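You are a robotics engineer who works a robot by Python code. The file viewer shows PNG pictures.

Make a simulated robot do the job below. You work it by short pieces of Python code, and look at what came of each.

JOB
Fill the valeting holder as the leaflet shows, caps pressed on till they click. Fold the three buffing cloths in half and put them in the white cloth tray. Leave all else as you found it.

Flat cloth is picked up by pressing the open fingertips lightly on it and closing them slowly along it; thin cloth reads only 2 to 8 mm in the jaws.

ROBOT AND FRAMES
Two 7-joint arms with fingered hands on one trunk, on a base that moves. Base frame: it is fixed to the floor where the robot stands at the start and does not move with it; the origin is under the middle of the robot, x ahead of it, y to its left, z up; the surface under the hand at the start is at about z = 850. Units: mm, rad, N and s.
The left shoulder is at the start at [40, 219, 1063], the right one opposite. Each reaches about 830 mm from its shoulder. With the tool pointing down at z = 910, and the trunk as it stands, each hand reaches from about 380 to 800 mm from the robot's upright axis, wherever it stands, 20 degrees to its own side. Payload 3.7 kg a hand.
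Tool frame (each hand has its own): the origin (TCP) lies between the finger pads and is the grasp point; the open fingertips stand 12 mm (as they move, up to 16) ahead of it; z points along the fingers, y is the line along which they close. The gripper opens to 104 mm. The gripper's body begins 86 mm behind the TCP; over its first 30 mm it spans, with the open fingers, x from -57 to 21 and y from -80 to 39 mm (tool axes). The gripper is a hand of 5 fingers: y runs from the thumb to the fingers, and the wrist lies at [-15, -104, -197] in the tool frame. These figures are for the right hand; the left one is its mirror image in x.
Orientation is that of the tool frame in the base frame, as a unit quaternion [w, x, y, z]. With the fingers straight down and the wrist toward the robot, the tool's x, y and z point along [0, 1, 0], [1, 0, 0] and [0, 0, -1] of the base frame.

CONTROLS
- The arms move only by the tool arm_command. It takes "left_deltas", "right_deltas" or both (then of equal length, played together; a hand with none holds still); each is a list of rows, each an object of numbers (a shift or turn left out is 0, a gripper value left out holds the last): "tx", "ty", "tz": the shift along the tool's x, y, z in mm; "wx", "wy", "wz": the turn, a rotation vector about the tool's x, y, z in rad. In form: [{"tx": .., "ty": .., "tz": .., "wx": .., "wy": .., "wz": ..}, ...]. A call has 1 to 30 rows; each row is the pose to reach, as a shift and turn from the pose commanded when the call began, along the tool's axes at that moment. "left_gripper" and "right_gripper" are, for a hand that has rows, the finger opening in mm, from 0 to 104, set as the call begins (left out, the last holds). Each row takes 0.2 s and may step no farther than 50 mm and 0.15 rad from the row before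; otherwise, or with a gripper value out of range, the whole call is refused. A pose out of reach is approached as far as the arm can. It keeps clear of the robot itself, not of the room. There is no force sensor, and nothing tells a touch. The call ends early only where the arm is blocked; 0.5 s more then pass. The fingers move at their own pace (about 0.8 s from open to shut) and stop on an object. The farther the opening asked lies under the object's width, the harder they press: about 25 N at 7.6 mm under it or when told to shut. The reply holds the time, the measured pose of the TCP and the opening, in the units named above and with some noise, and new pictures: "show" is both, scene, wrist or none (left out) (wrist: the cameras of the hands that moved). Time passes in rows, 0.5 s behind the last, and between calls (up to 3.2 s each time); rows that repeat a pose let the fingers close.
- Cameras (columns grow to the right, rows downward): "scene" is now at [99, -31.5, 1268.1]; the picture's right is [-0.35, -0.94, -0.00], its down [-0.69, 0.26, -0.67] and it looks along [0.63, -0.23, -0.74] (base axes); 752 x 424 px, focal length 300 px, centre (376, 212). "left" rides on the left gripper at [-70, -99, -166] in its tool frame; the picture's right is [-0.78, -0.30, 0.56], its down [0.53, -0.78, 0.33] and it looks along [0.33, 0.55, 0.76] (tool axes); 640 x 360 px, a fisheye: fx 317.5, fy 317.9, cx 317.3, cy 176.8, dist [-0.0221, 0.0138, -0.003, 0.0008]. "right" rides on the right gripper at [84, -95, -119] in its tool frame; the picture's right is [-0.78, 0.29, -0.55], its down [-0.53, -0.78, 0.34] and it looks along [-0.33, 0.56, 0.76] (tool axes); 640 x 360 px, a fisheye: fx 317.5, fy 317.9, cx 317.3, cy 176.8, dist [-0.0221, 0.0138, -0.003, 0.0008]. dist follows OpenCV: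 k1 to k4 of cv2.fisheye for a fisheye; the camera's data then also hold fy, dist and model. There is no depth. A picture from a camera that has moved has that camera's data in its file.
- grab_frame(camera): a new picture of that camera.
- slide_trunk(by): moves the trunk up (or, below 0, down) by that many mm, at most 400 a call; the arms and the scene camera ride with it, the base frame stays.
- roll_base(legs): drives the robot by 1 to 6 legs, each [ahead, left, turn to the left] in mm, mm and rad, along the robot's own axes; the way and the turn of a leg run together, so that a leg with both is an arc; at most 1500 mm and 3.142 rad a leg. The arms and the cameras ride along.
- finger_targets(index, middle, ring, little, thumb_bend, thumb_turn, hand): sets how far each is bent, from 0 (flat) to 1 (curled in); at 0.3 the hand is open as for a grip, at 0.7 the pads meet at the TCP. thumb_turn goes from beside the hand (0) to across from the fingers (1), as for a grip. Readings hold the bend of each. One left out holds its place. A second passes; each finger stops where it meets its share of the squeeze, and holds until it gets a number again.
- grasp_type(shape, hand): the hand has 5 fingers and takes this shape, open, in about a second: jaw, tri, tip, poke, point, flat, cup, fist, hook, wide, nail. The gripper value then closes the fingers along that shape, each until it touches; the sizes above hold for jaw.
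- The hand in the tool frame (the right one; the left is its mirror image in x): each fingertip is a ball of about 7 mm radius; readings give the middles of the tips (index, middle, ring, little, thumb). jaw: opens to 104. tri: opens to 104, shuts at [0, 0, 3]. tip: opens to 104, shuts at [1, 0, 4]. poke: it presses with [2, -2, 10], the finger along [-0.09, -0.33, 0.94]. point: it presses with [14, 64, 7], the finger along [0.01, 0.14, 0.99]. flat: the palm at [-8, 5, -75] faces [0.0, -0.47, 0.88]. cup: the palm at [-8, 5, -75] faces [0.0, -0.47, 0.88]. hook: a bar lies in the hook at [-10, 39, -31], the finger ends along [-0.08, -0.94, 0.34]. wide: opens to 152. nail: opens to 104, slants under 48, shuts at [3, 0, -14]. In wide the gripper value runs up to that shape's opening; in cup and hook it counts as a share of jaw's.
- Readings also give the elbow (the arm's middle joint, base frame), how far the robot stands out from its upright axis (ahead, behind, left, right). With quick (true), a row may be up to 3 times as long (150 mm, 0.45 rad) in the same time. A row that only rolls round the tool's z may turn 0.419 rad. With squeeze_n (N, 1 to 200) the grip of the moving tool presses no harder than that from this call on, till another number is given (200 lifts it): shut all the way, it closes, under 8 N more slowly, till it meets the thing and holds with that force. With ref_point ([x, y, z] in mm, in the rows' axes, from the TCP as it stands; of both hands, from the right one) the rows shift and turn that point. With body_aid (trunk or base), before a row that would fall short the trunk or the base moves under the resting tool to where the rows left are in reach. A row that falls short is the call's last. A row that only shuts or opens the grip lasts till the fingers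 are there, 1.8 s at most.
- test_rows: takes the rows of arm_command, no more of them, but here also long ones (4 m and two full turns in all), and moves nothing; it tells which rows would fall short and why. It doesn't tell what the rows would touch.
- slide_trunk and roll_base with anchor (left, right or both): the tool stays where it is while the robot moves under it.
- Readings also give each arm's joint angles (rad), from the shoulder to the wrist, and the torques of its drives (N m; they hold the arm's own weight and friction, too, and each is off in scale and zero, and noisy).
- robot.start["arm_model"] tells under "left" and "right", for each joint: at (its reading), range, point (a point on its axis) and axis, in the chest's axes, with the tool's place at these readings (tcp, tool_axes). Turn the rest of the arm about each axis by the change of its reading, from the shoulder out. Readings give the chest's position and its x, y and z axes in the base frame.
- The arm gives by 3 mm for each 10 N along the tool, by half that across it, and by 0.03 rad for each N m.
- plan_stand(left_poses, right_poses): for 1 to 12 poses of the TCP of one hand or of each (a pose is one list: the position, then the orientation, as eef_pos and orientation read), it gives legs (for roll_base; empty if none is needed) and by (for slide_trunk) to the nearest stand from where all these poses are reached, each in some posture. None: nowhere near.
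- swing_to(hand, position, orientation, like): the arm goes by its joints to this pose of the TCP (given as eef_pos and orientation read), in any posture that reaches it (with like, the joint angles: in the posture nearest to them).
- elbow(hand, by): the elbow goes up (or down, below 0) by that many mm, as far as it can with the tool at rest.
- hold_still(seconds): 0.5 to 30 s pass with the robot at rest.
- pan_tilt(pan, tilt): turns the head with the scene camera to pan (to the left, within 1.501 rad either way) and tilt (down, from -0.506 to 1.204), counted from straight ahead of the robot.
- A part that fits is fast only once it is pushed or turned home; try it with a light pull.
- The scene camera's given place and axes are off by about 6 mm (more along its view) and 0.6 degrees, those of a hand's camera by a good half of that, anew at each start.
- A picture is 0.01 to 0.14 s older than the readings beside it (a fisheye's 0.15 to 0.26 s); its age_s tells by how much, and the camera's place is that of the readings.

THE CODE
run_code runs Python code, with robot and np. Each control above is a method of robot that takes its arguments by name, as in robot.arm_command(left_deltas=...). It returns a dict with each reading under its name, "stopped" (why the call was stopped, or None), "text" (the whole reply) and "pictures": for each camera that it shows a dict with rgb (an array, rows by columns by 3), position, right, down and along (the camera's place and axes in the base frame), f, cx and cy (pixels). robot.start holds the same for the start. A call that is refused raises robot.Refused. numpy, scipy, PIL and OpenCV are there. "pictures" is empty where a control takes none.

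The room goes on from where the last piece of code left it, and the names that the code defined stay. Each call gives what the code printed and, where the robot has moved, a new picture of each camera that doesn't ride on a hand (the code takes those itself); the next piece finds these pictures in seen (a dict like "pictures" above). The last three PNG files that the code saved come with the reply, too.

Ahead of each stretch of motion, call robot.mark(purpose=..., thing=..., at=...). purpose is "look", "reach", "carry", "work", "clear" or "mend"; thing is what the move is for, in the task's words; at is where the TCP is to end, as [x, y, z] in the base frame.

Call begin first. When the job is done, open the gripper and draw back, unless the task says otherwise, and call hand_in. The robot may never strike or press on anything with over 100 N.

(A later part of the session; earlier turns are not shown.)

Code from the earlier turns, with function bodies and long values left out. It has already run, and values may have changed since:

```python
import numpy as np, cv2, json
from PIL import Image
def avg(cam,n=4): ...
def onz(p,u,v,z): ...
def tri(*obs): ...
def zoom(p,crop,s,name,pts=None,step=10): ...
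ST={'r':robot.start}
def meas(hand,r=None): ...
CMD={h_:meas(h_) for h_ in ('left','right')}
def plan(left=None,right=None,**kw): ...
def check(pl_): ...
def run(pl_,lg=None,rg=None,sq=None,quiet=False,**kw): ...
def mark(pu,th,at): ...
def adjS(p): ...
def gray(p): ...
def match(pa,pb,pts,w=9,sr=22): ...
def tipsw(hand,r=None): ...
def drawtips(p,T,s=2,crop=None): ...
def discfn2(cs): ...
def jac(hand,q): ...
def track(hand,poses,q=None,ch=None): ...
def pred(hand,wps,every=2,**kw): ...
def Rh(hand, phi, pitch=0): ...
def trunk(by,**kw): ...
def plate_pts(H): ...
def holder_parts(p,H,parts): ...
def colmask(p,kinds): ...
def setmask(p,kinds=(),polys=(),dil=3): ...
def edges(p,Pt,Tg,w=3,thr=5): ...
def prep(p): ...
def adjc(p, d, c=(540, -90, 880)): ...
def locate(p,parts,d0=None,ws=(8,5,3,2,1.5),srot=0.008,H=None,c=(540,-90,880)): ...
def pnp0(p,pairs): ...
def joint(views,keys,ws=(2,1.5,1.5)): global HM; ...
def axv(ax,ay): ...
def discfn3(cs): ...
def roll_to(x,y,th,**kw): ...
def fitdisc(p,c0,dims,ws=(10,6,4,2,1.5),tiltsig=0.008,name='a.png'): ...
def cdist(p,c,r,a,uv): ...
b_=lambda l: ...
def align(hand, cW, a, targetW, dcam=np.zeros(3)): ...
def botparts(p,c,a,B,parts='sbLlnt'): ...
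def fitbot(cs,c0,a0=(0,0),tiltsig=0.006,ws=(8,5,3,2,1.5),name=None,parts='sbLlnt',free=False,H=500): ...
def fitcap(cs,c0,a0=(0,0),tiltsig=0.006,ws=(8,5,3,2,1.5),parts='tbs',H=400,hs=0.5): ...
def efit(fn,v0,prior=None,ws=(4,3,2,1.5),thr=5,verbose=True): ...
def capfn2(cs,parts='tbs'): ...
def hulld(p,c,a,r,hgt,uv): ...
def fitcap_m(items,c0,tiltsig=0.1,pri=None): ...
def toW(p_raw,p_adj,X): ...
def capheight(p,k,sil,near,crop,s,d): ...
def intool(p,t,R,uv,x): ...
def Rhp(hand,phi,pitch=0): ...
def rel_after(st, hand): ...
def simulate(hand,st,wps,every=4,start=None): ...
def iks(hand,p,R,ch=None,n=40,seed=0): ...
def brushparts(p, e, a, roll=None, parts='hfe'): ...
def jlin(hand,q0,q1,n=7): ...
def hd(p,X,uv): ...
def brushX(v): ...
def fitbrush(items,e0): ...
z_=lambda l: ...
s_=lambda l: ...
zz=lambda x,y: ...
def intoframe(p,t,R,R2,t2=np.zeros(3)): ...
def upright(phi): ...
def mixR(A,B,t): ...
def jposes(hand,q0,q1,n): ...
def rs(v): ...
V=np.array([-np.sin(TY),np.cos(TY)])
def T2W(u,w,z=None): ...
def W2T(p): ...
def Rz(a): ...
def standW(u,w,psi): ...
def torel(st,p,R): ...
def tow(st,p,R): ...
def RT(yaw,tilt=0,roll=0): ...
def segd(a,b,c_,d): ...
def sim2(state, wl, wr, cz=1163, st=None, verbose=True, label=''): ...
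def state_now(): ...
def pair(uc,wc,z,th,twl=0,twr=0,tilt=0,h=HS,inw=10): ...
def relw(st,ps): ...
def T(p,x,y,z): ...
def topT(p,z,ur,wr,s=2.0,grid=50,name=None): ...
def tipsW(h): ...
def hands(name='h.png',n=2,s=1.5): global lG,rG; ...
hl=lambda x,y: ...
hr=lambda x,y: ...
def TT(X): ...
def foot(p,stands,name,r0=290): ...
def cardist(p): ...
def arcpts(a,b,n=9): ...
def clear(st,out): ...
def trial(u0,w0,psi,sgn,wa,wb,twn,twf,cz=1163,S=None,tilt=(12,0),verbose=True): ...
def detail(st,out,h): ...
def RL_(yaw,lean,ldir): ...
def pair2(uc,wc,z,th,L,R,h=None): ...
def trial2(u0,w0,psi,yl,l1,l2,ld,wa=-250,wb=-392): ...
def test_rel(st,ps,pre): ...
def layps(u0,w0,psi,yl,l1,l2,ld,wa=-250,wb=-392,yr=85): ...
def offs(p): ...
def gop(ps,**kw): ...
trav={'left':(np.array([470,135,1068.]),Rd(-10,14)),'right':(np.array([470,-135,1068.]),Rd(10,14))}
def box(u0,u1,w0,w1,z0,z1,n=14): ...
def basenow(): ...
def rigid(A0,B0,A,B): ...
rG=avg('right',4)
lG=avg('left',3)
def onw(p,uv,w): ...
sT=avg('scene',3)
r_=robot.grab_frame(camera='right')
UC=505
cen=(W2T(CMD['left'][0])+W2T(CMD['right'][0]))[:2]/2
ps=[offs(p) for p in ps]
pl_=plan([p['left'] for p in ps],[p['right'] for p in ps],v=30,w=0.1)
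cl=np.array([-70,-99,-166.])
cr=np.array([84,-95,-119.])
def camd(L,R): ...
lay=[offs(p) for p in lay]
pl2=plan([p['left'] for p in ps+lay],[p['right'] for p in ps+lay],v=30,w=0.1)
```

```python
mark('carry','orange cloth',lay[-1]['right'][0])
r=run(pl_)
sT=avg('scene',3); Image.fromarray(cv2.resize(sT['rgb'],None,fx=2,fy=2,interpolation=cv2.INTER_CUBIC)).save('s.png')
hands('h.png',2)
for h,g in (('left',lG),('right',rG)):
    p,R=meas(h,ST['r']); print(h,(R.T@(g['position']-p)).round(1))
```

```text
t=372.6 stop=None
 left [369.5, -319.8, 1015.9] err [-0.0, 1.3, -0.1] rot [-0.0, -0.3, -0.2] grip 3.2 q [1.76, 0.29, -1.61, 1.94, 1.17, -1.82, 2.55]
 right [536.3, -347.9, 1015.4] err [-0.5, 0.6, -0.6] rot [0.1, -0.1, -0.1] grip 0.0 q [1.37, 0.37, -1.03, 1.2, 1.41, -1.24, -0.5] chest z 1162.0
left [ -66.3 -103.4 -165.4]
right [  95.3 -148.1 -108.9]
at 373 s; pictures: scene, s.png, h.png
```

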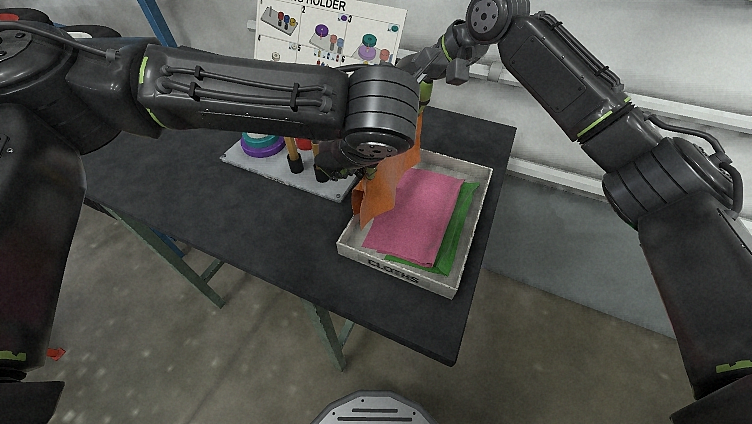

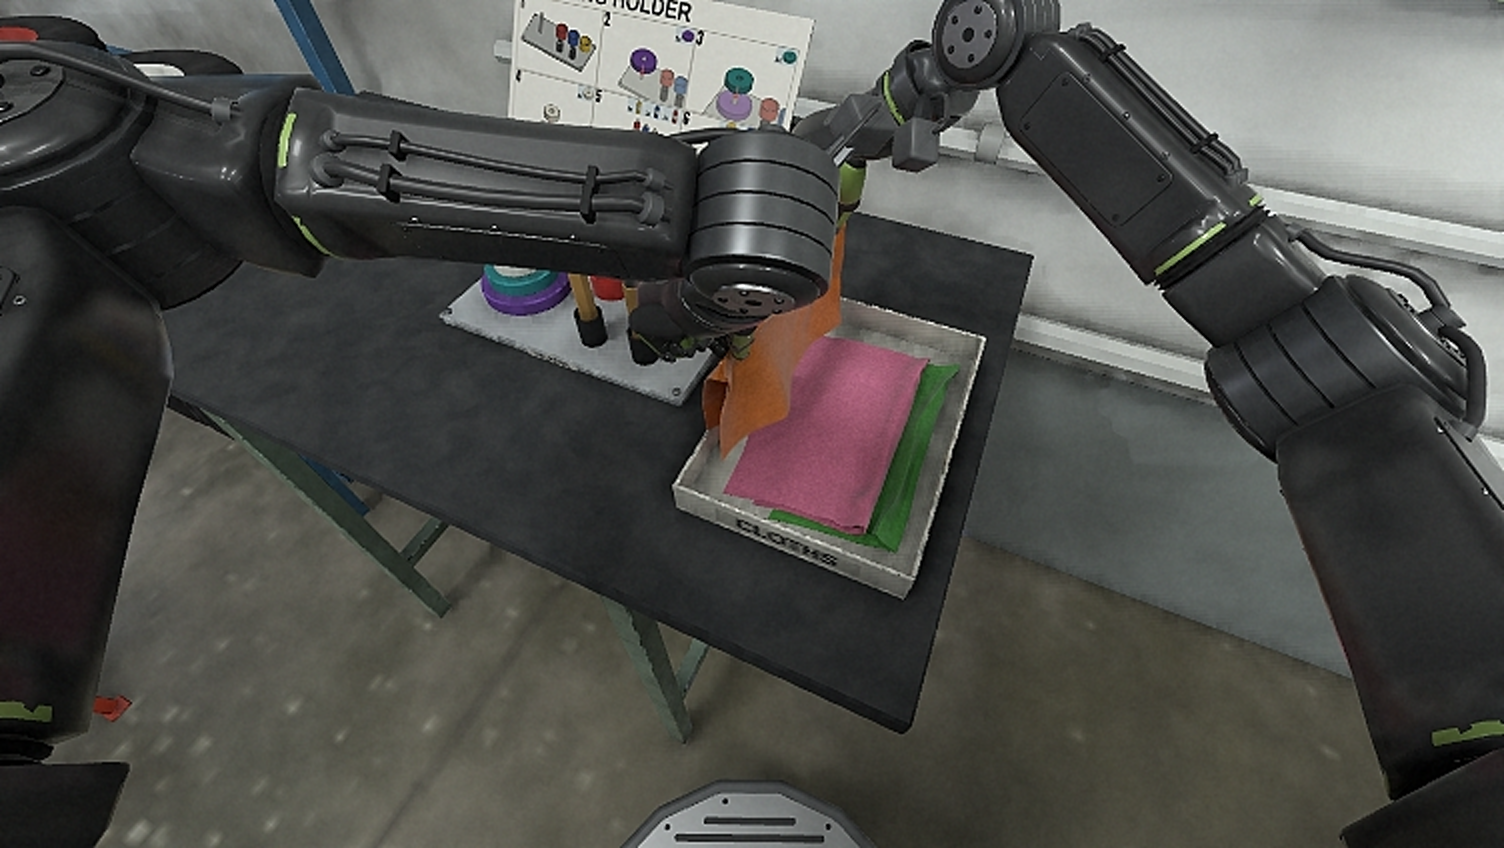

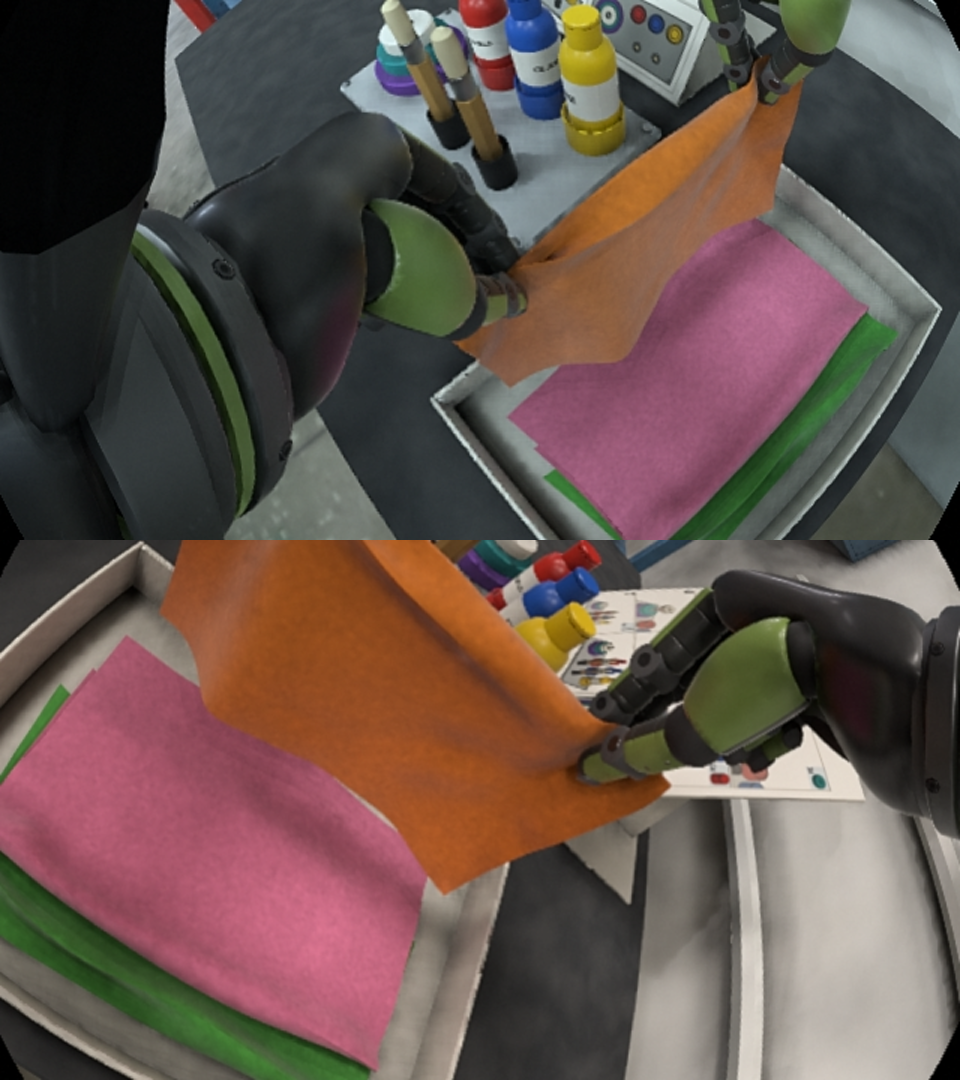

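```python
for nm,o in {'nearL':[(sT,361.5,229),(lG,340.5,257),(rG,108,48)],'nearR':[(sT,420,161),(lG,515,138.5),(rG,296,236)],'belly':[(sT,393,210),(lG,416,241),(rG,140,116)]}.items():
    X,e=tri(*o); print(nm,W2T(X).round(),round(X[2]),e)
for z in (880,895,910,925): print(z,W2T(onz(sT,354,215,z)).round())
zoom(sT,(335,140,435,245),9,'z1.png')
```

```text
nearL [ 392. -248.] 889 [1.7, 2.4, 2.0]
nearR [ 608. -291.] 905 [5.9, 7.4, 3.9]
belly [ 455. -288.] 900 [4.5, 4.9, 4.9]
880 [ 421. -217.]
895 [ 411. -223.]
910 [ 401. -229.]
925 [ 391. -235.]
at 373 s; pictures: z1.png
```

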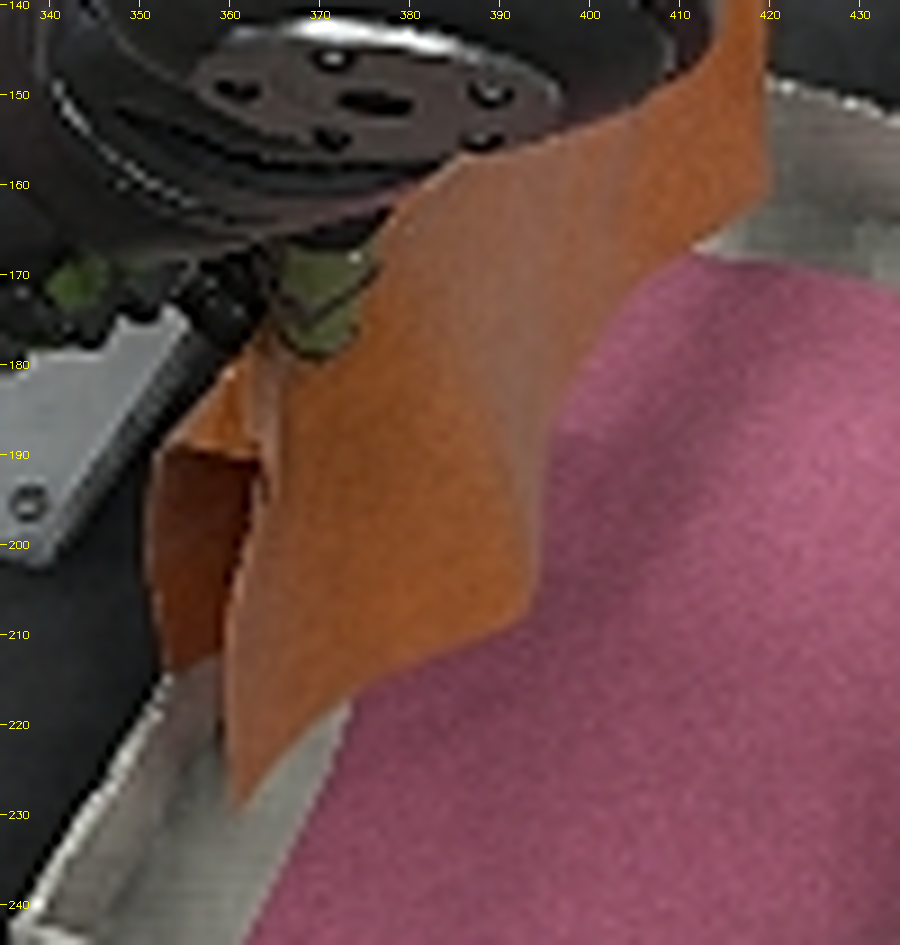

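```python
o=[(sT,420,161.5),(lG,515,138.5),(rG,296,236)]
for i,j in ((0,1),(0,2),(1,2)):
    X,e=tri(o[i],o[j]); print(i,j,W2T(X).round(),round(X[2]),e)
# check of the cameras on the pink corners
for nm,o in {'pinkFR':[(sT,464,180),(lG,578,205),(rG,251,352)],'pinkNL':[(sT,362.5,246),(lG,339,278),(rG,85,64)]}.items():
    for i,j in ((0,1),(0,2),(1,2)):
        X,e=tri(o[i],o[j]); print(nm,i,j,W2T(X).round(),round(X[2]),e)
for g in (lG,rG,sT): print(W2T(g['position']).round(),g['position'][2])
zoom(lG,(290,20,560,290),4,'z1.png',step=20)
```

```text
0 1 [ 653. -283.] 855 [0.6, 0.6]
0 2 [ 603. -292.] 905 [3.7, 3.7]
1 2 [ 600. -295.] 921 [4.1, 4.1]
pinkFR 0 1 [ 646. -400.] 847 [3.8, 3.8]
pinkFR 0 2 [ 624. -391.] 866 [6.1, 6.1]
pinkFR 1 2 [ 590. -389.] 928 [2.0, 2.0]
pinkNL 0 1 [ 376. -257.] 852 [0.3, 0.3]
pinkNL 0 2 [ 374. -256.] 859 [2.4, 2.4]
pinkNL 1 2 [ 378. -260.] 869 [0.9, 0.9]
[ 405. -339.] 1200.2
[ 484. -402.] 1102.5
[  99. -408.] 1362.0
at 373 s; pictures: z1.png
```

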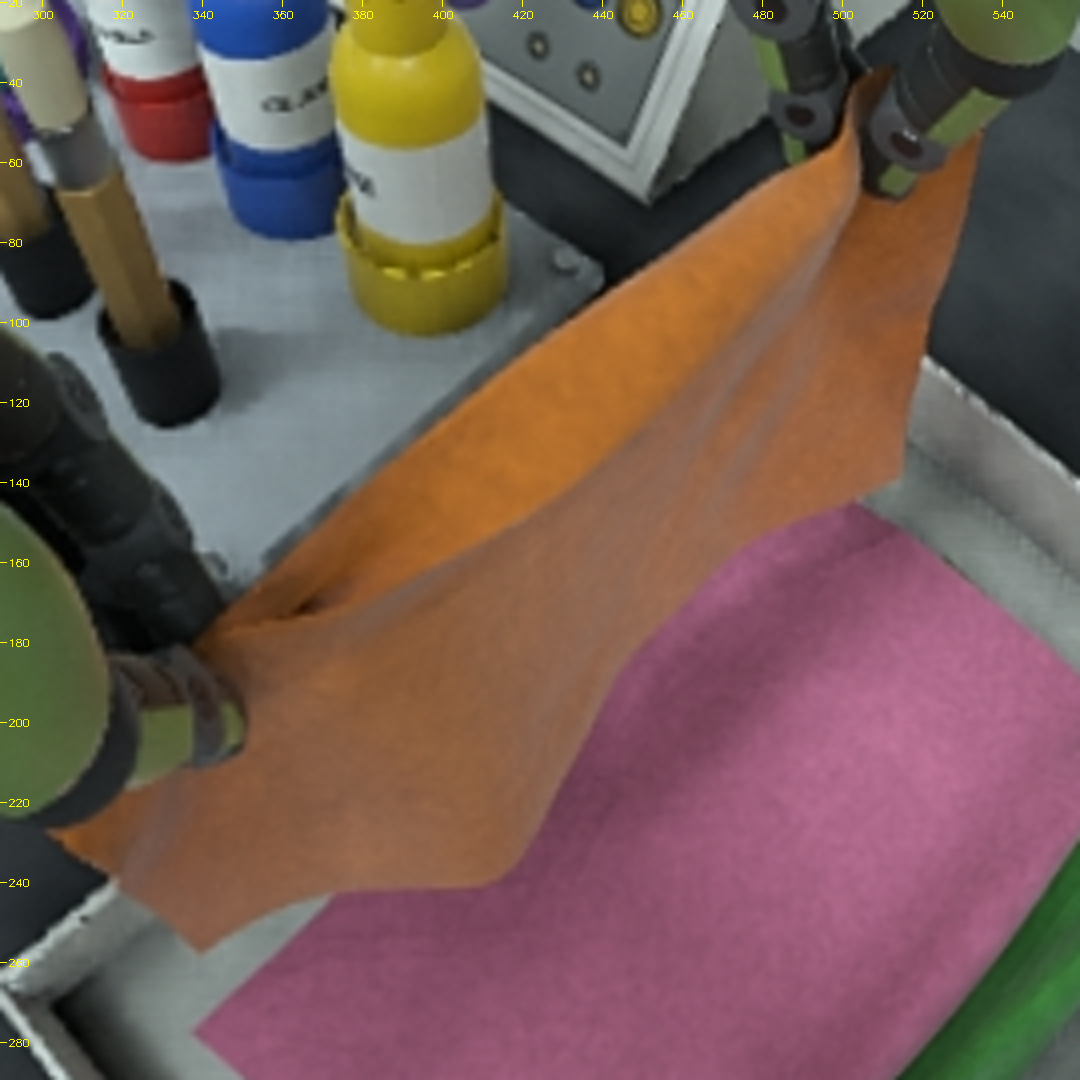

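```python
lay=[pair2(UC,-254,990,90,(73,17,-30),(91,7,24)),pair2(UC,-296,979,90,(73,15,-30),(91,6,24)),pair2(UC,-332,956,90,(73,12,-30),(91,4,24)),pair2(UC,-364,925,90,(72.5,9,-30),(91,2,24)),pair2(UC,-386,898,90,(72,7,-30),(91.5,0,24))]
lay=[offs(p) for p in lay]
print([round(camd(p['left'],p['right'])) for p in lay])
pl_=plan([p['left'] for p in lay],[p['right'] for p in lay],v=16,w=0.1); t=check(pl_); print(len(pl_['left']),t[:40])
for L in pl_['left']: print(W2T(L[0]).round(),round(L[0][2]))
assert 'short' not in t
mark('carry','orange cloth',lay[-1]['right'][0])
r=run(pl_)
sT=avg('scene',3); Image.fromarray(cv2.resize(sT['rgb'],None,fx=2,fy=2,interpolation=cv2.INTER_CUBIC)).save('s.png')
hands('h.png',2)
```

```text
[116, 110, 102, 94, 91]
13 every row is in reach
left fingertips at
[ 421. -250.] 1004
[ 421. -254.] 990
[ 421. -265.] 985
[ 421. -284.] 982
[ 421. -300.] 977
[ 421. -314.] 969
[ 421. -328.] 959
[ 421. -340.] 949
[ 421. -352.] 938
[ 421. -363.] 926
[ 421. -374.] 913
[ 421. -382.] 903
[ 421. -386.] 898
t=377.0 stop=None
 left [344.7, -454.2, 897.6] err [-0.5, 0.7, -0.4] rot [-0.1, 0.0, -0.1] grip 3.2 q [1.47, -0.21, -1.7, 1.54, 1.05, -1.94, 2.59]
 right [512.3, -481.4, 897.3] err [-0.2, 0.9, -0.7] rot [0.1, 0.1, -0.3] grip 0.0 q [1.1, 0.68, -1.0, 1.35, 1.56, -1.22, -0.69] chest z 1162.2
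at 379 s; pictures: scene, s.png, h.png
```

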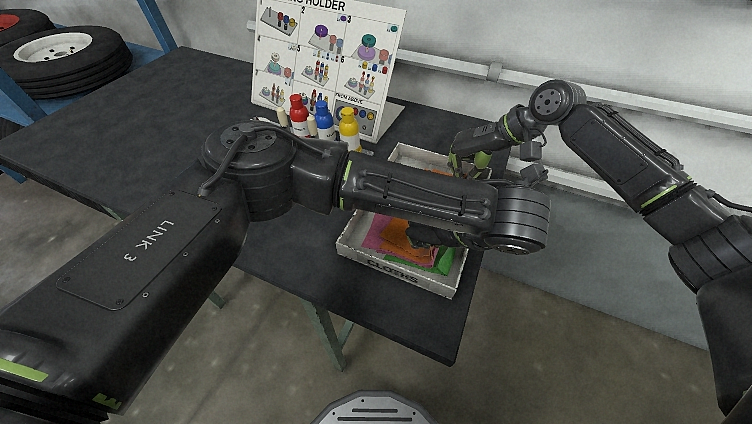

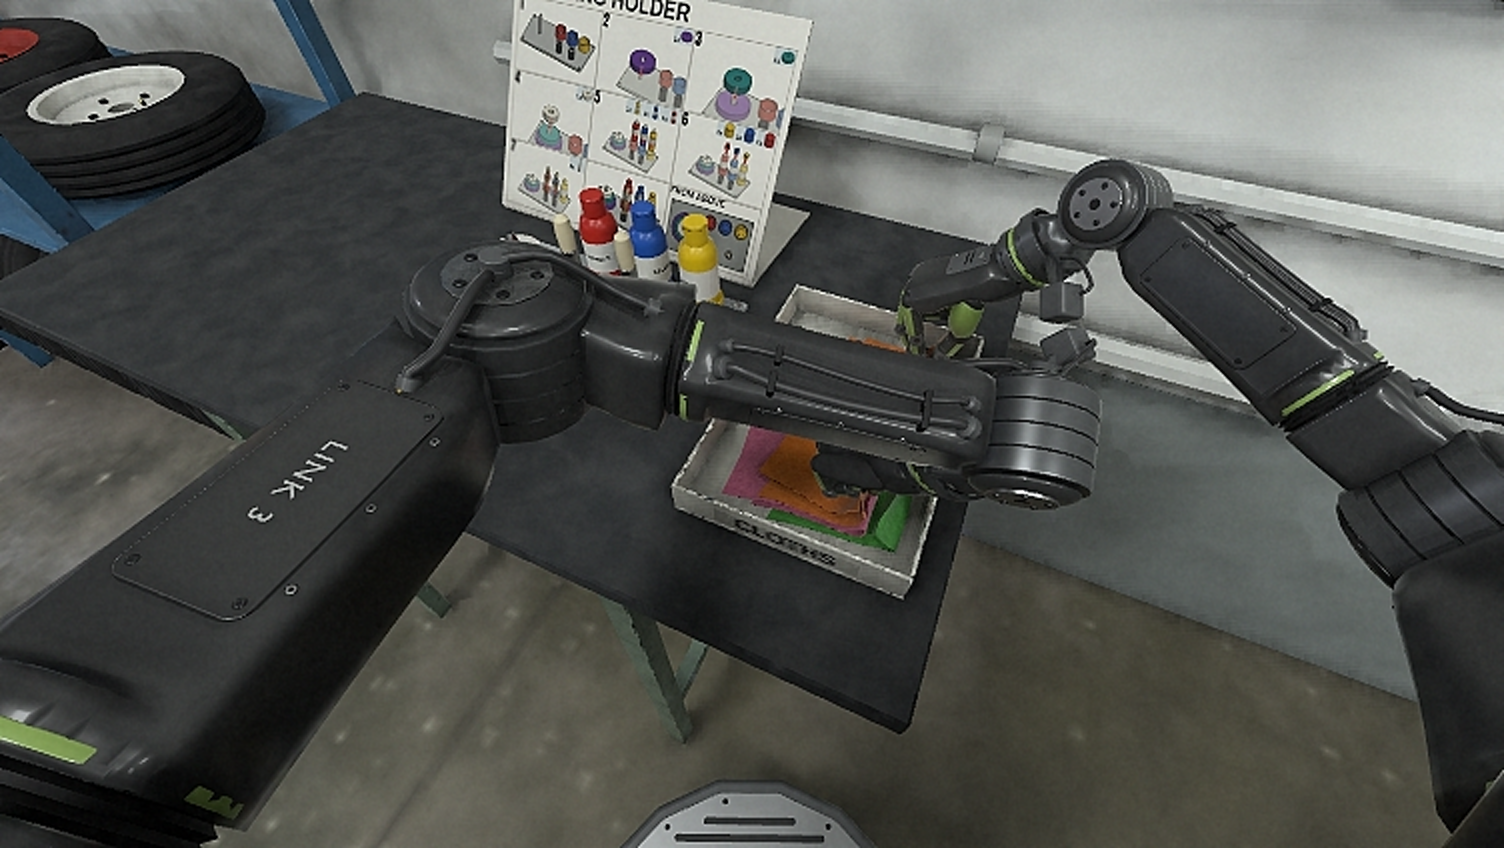

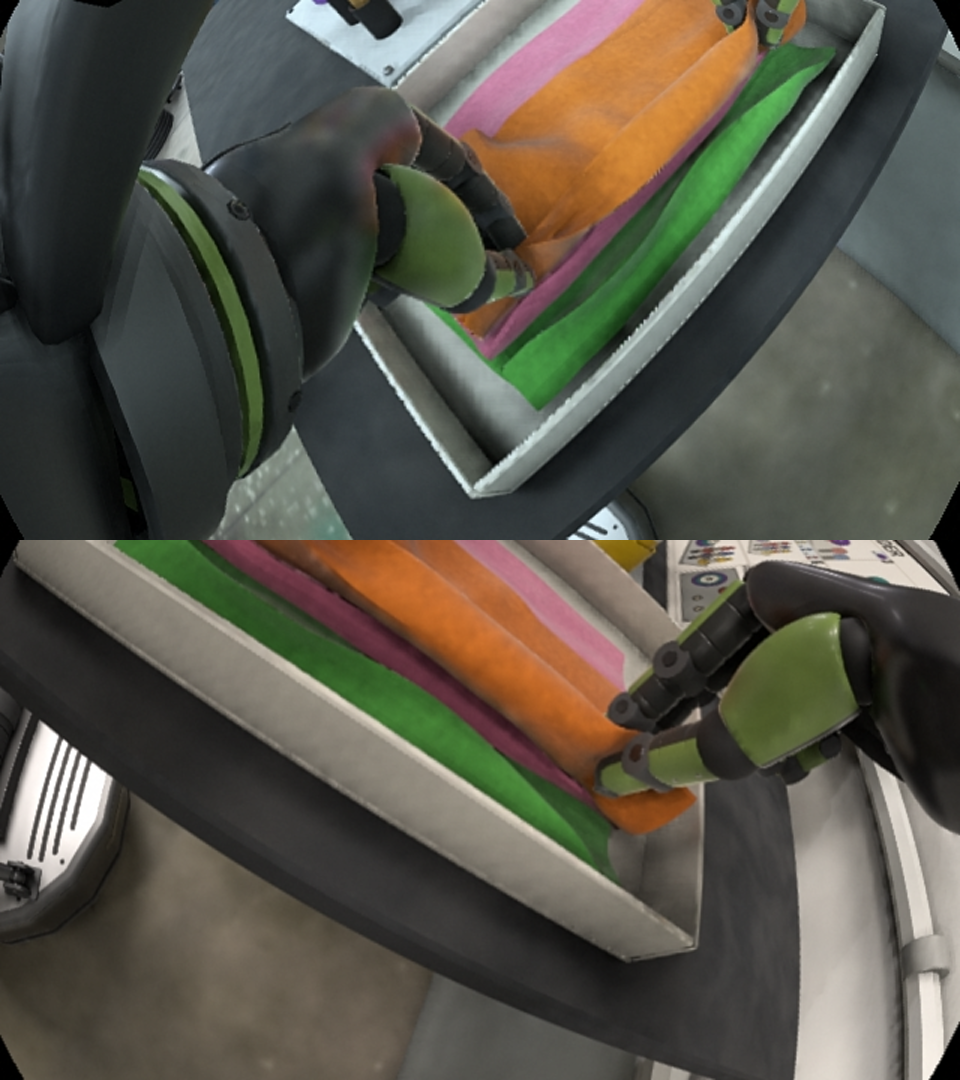

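```python
print({k:v for k,v in ST['r'].items() if 'elbow' in k})
seq=[(0,0),(0,0),(-7,0),(-16,3),(-22,11),(-22,30),(-20,52)]
Vw=np.array([V[0],V[1],0.]) if len(V)==2 else np.array(V,float)
pl_={h:[(CMD[h][0]+Vw*a+[0,0,b],CMD[h][1]) for a,b in seq] for h in ('left','right')}
print([W2T(p[0]).round() for p in pl_['left']]); t=check(pl_); print(t[:40]); assert 'short' not in t
mark('clear','orange cloth',pl_['right'][-1][0])
r=run(pl_,24,24)
sT=avg('scene',3); Image.fromarray(cv2.resize(sT['rgb'],None,fx=2,fy=2,interpolation=cv2.INTER_CUBIC)).save('s.png')
hands('h.png',2)
```

```text
{'left_elbow': [227.9, -232.1, 1130.0], 'right_elbow': [285.9, -774.0, 1057.9]}
[array([ 421., -386.]), array([ 421., -386.]), array([ 421., -393.]), array([ 421., -402.]), array([ 421., -408.]), array([ 421., -408.]), array([ 421., -406.])]
every row is in reach
left fingertips at
t=385.3 stop=None
 left [341.6, -472.8, 949.3] err [-0.0, 1.8, -0.7] rot [-0.1, 0.0, -0.1] grip 24.6 q [1.55, -0.26, -1.61, 1.52, 1.12, -2.01, 2.57]
 right [508.2, -500.3, 949.6] err [-0.7, 1.7, -0.4] rot [0.0, -0.0, -0.1] grip 26.7 q [1.17, 0.74, -0.96, 1.41, 1.6, -1.31, -0.65] chest z 1164.8
at 385 s; pictures: scene, s.png, h.png
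```

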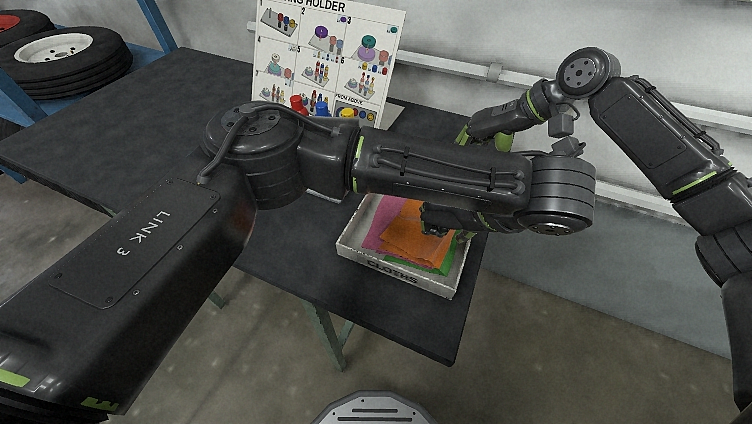

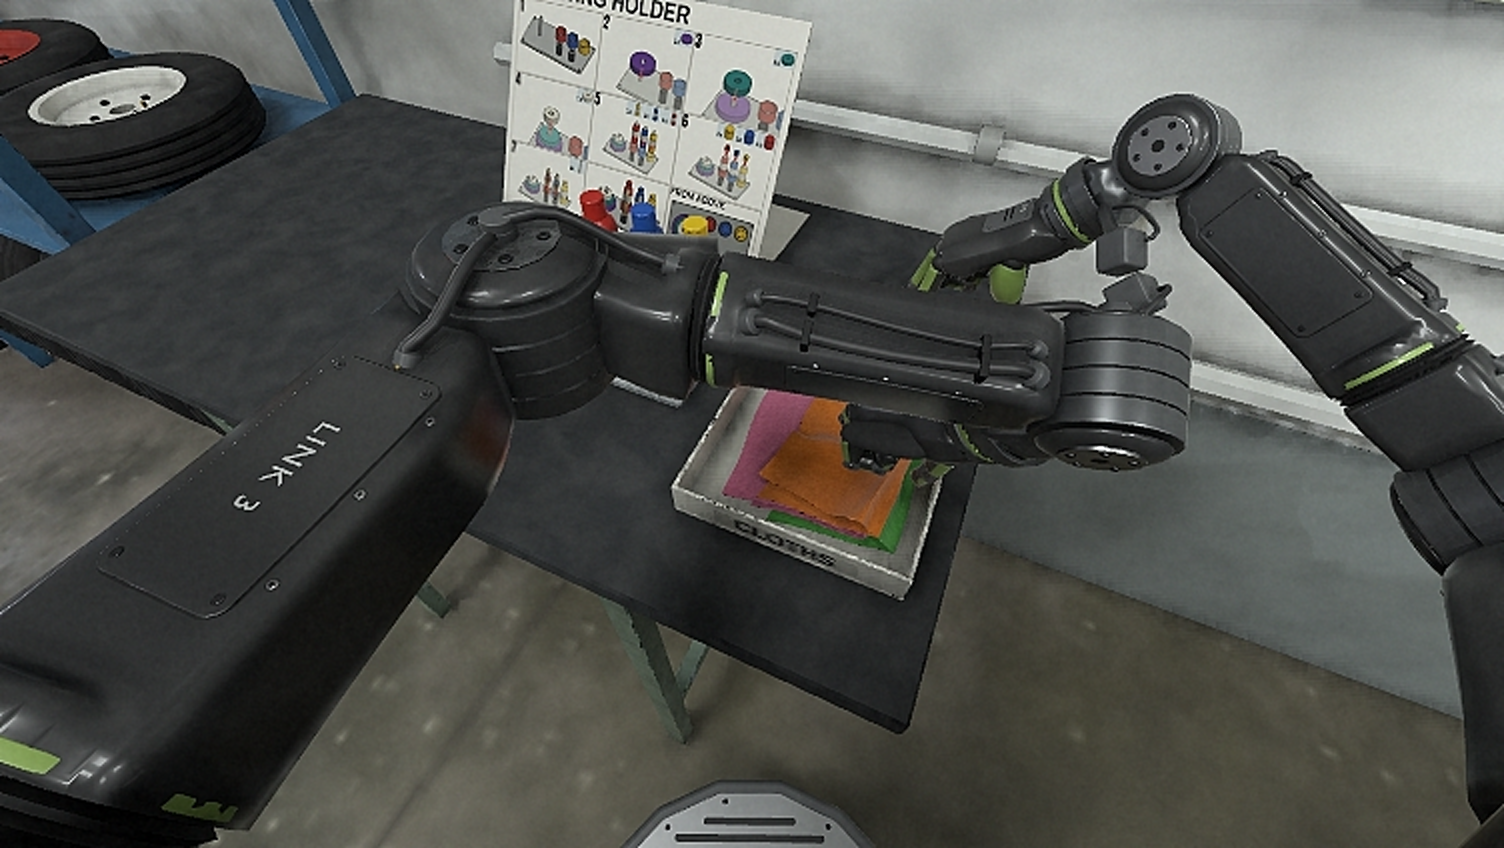

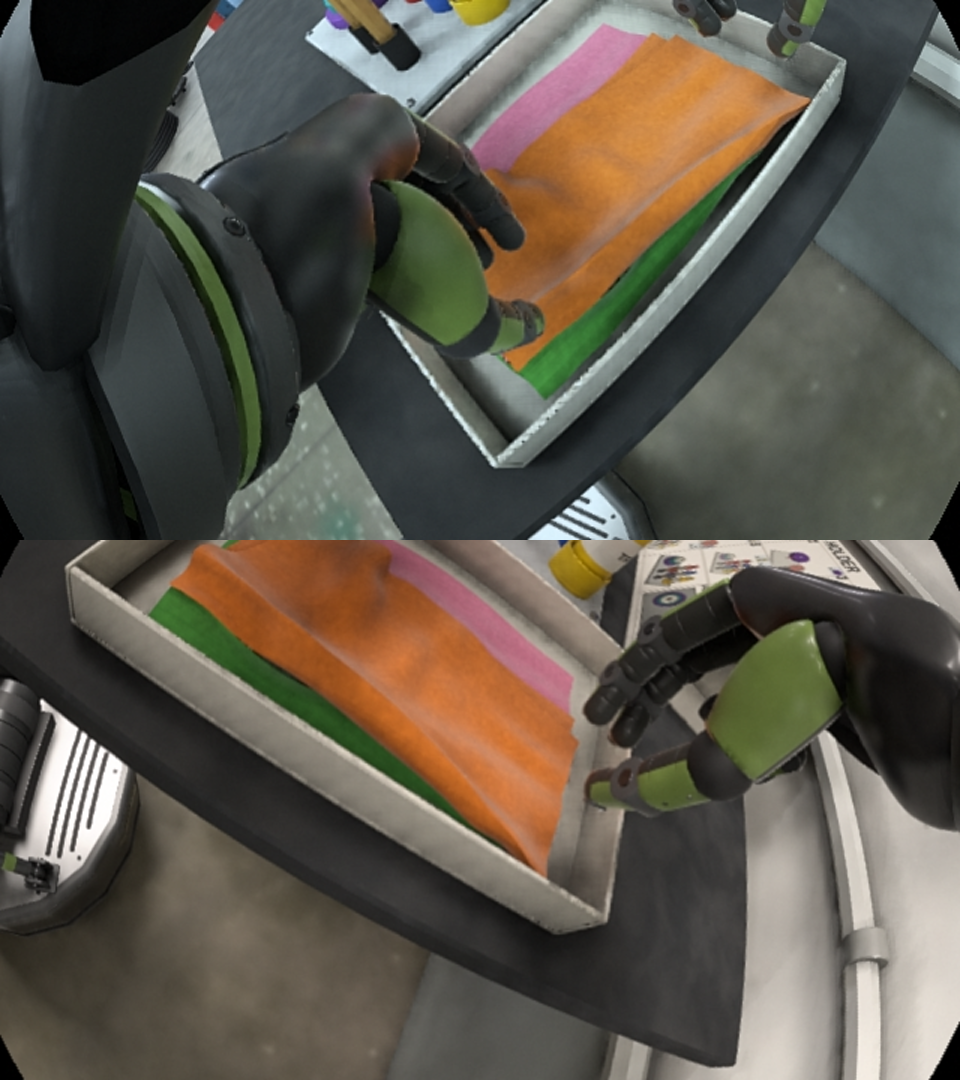

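```python
stN=ST['r']['robot x, y, heading']
m=pair2(470,-310,1030,56,(40,20,5),(58,10,24),h=110)
tL=tow(stN,*trav['left']); tR=tow(stN,*trav['right'])
print(W2T(tL[0]).round(),W2T(tR[0]).round())
pl_=plan([m['left'],tL],[m['right'],tR],v=42,w=0.125); t=check(pl_); print(len(pl_['left']),t[:400])
print([round(camd(a,b)) for a,b in zip(pl_['left'],pl_['right'])])
```

```text
[ 381. -138.] [ 490. -385.]
10 every row is in reach
left fingertips at the last pose, as now bent (base frame): [[370.0, -211.0, 1068.0], [370.0, -193.0, 1069.0], [329.0, -179.0, 1119.0], [325.0, -168.0, 1126.0], [332.0, -204.0, 1060.0]]
right fingertips at the last pose, as now bent (base frame): [[427.0, -450.0, 1069.0], [435.0, -466.0, 1069.0], [405.0, -497.0, 1120.0], [407.0, -509.0, 1126.0], [396.0, -473.0, 1060.0]]
[99, 110, 121, 131, 142, 151, 155, 159, 165, 169]
at 385 s; pictures: scene
```

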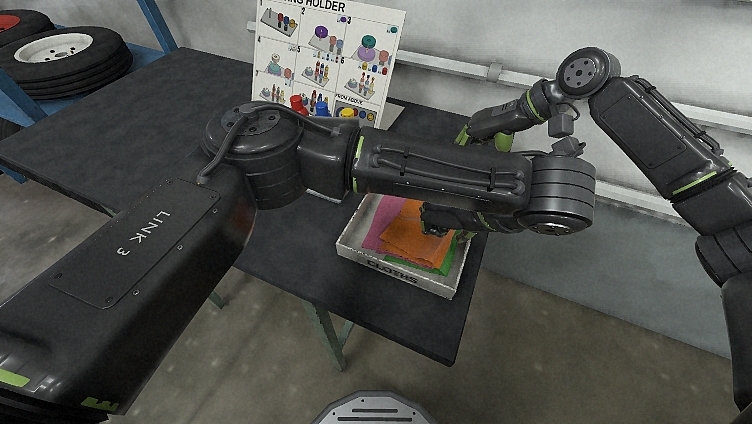

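```python
mark('clear','orange cloth',tR[0])
r=run(pl_,44,44)
sT=avg('scene',4); Image.fromarray(cv2.resize(sT['rgb'],None,fx=2,fy=2,interpolation=cv2.INTER_CUBIC)).save('s.png')
hands('h.png',3)
topT(sT,870,(320,690),(-470,-190),3,50,'t.png')
```

```text
t=388.5 stop=None
 left [349.9, -203.0, 1068.0] err [-0.6, 1.4, 0.0] rot [0.1, 0.1, 0.0] grip 43.3 q [2.09, 0.88, -1.87, 2.26, 1.01, -1.16, 1.39]
 right [413.5, -465.3, 1068.2] err [-0.1, 1.7, 0.2] rot [-0.0, 0.1, -0.0] grip 44.4 q [1.3, 0.8, -0.97, 2.26, 0.85, -1.61, 1.04] chest z 1161.9
at 388 s; pictures: scene, s.png, h.png, t.png
```

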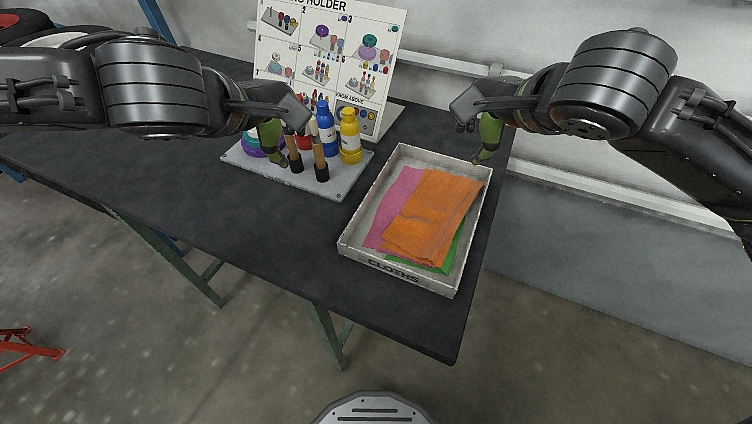

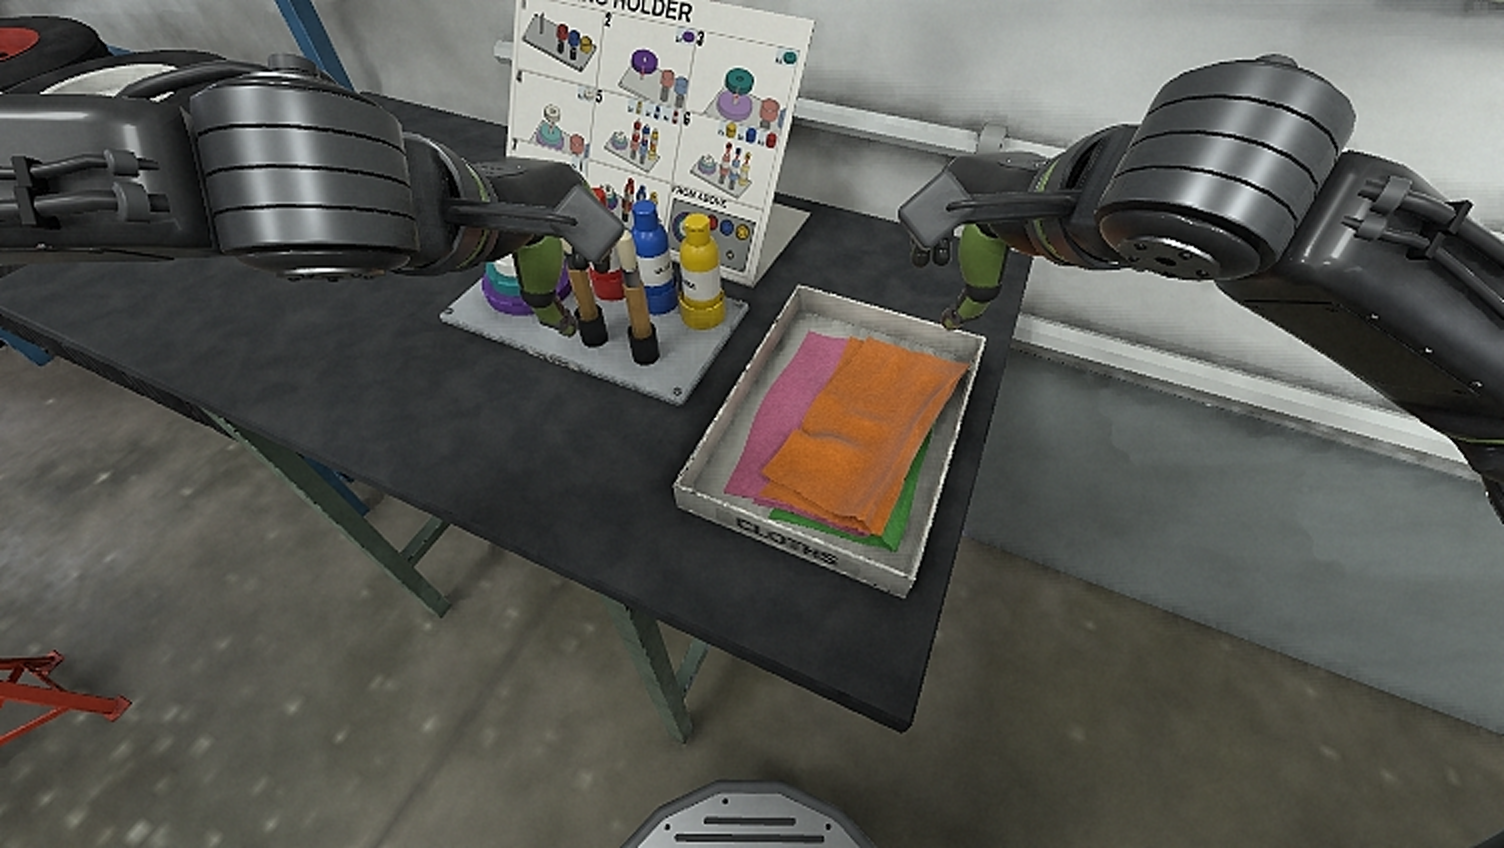

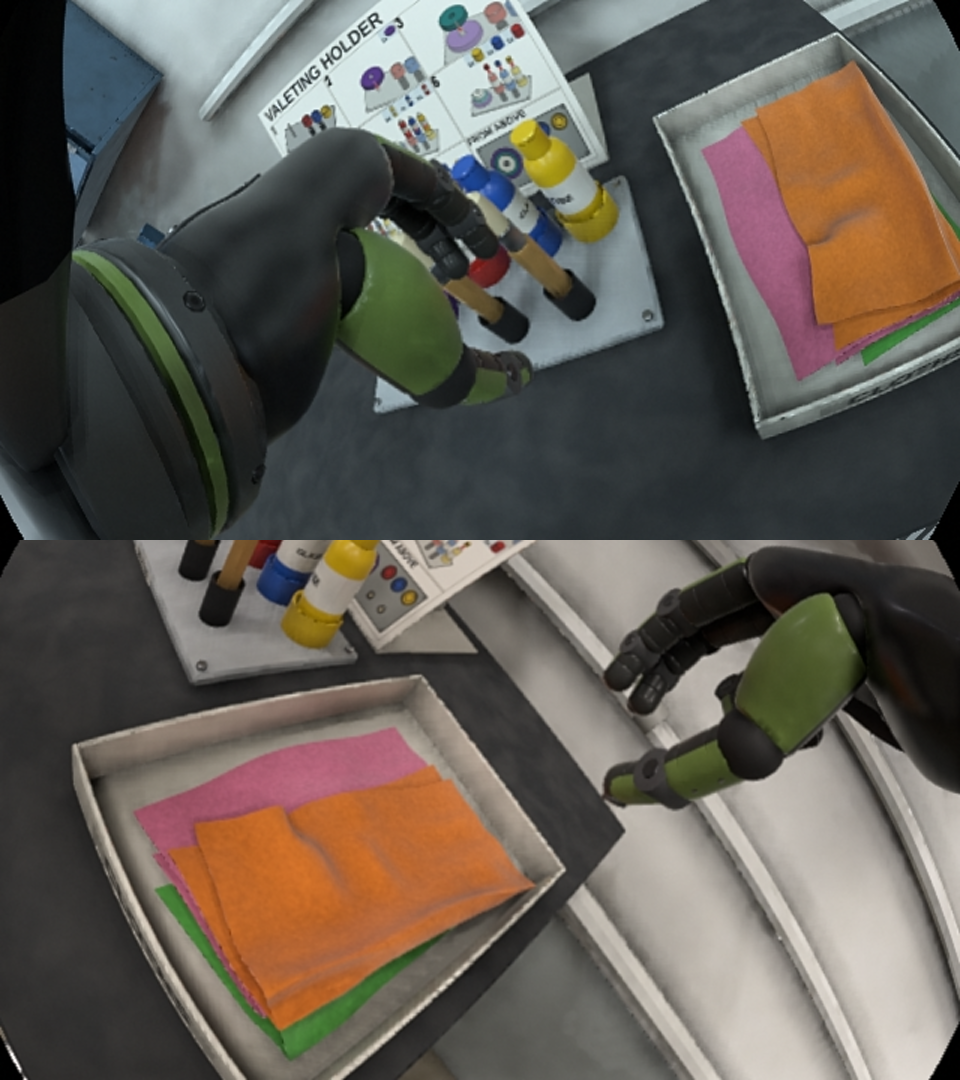

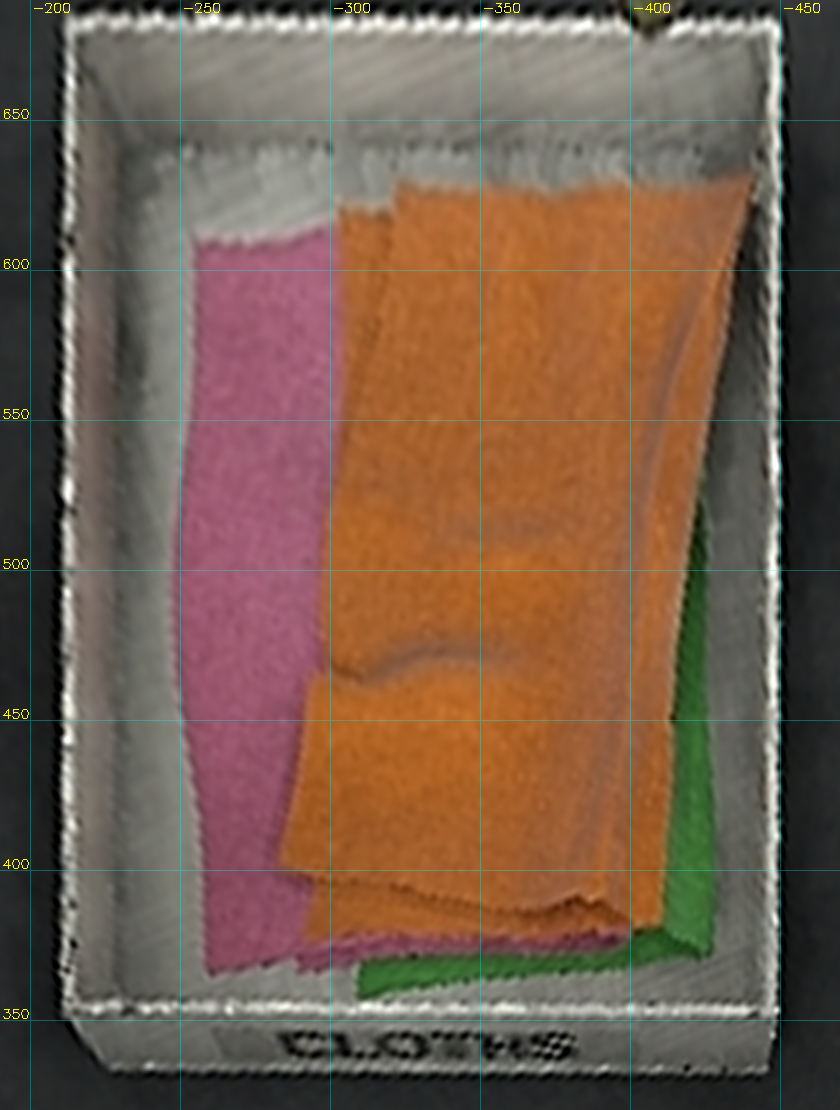

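Request:
hand_in()

```text
Handed in.
```

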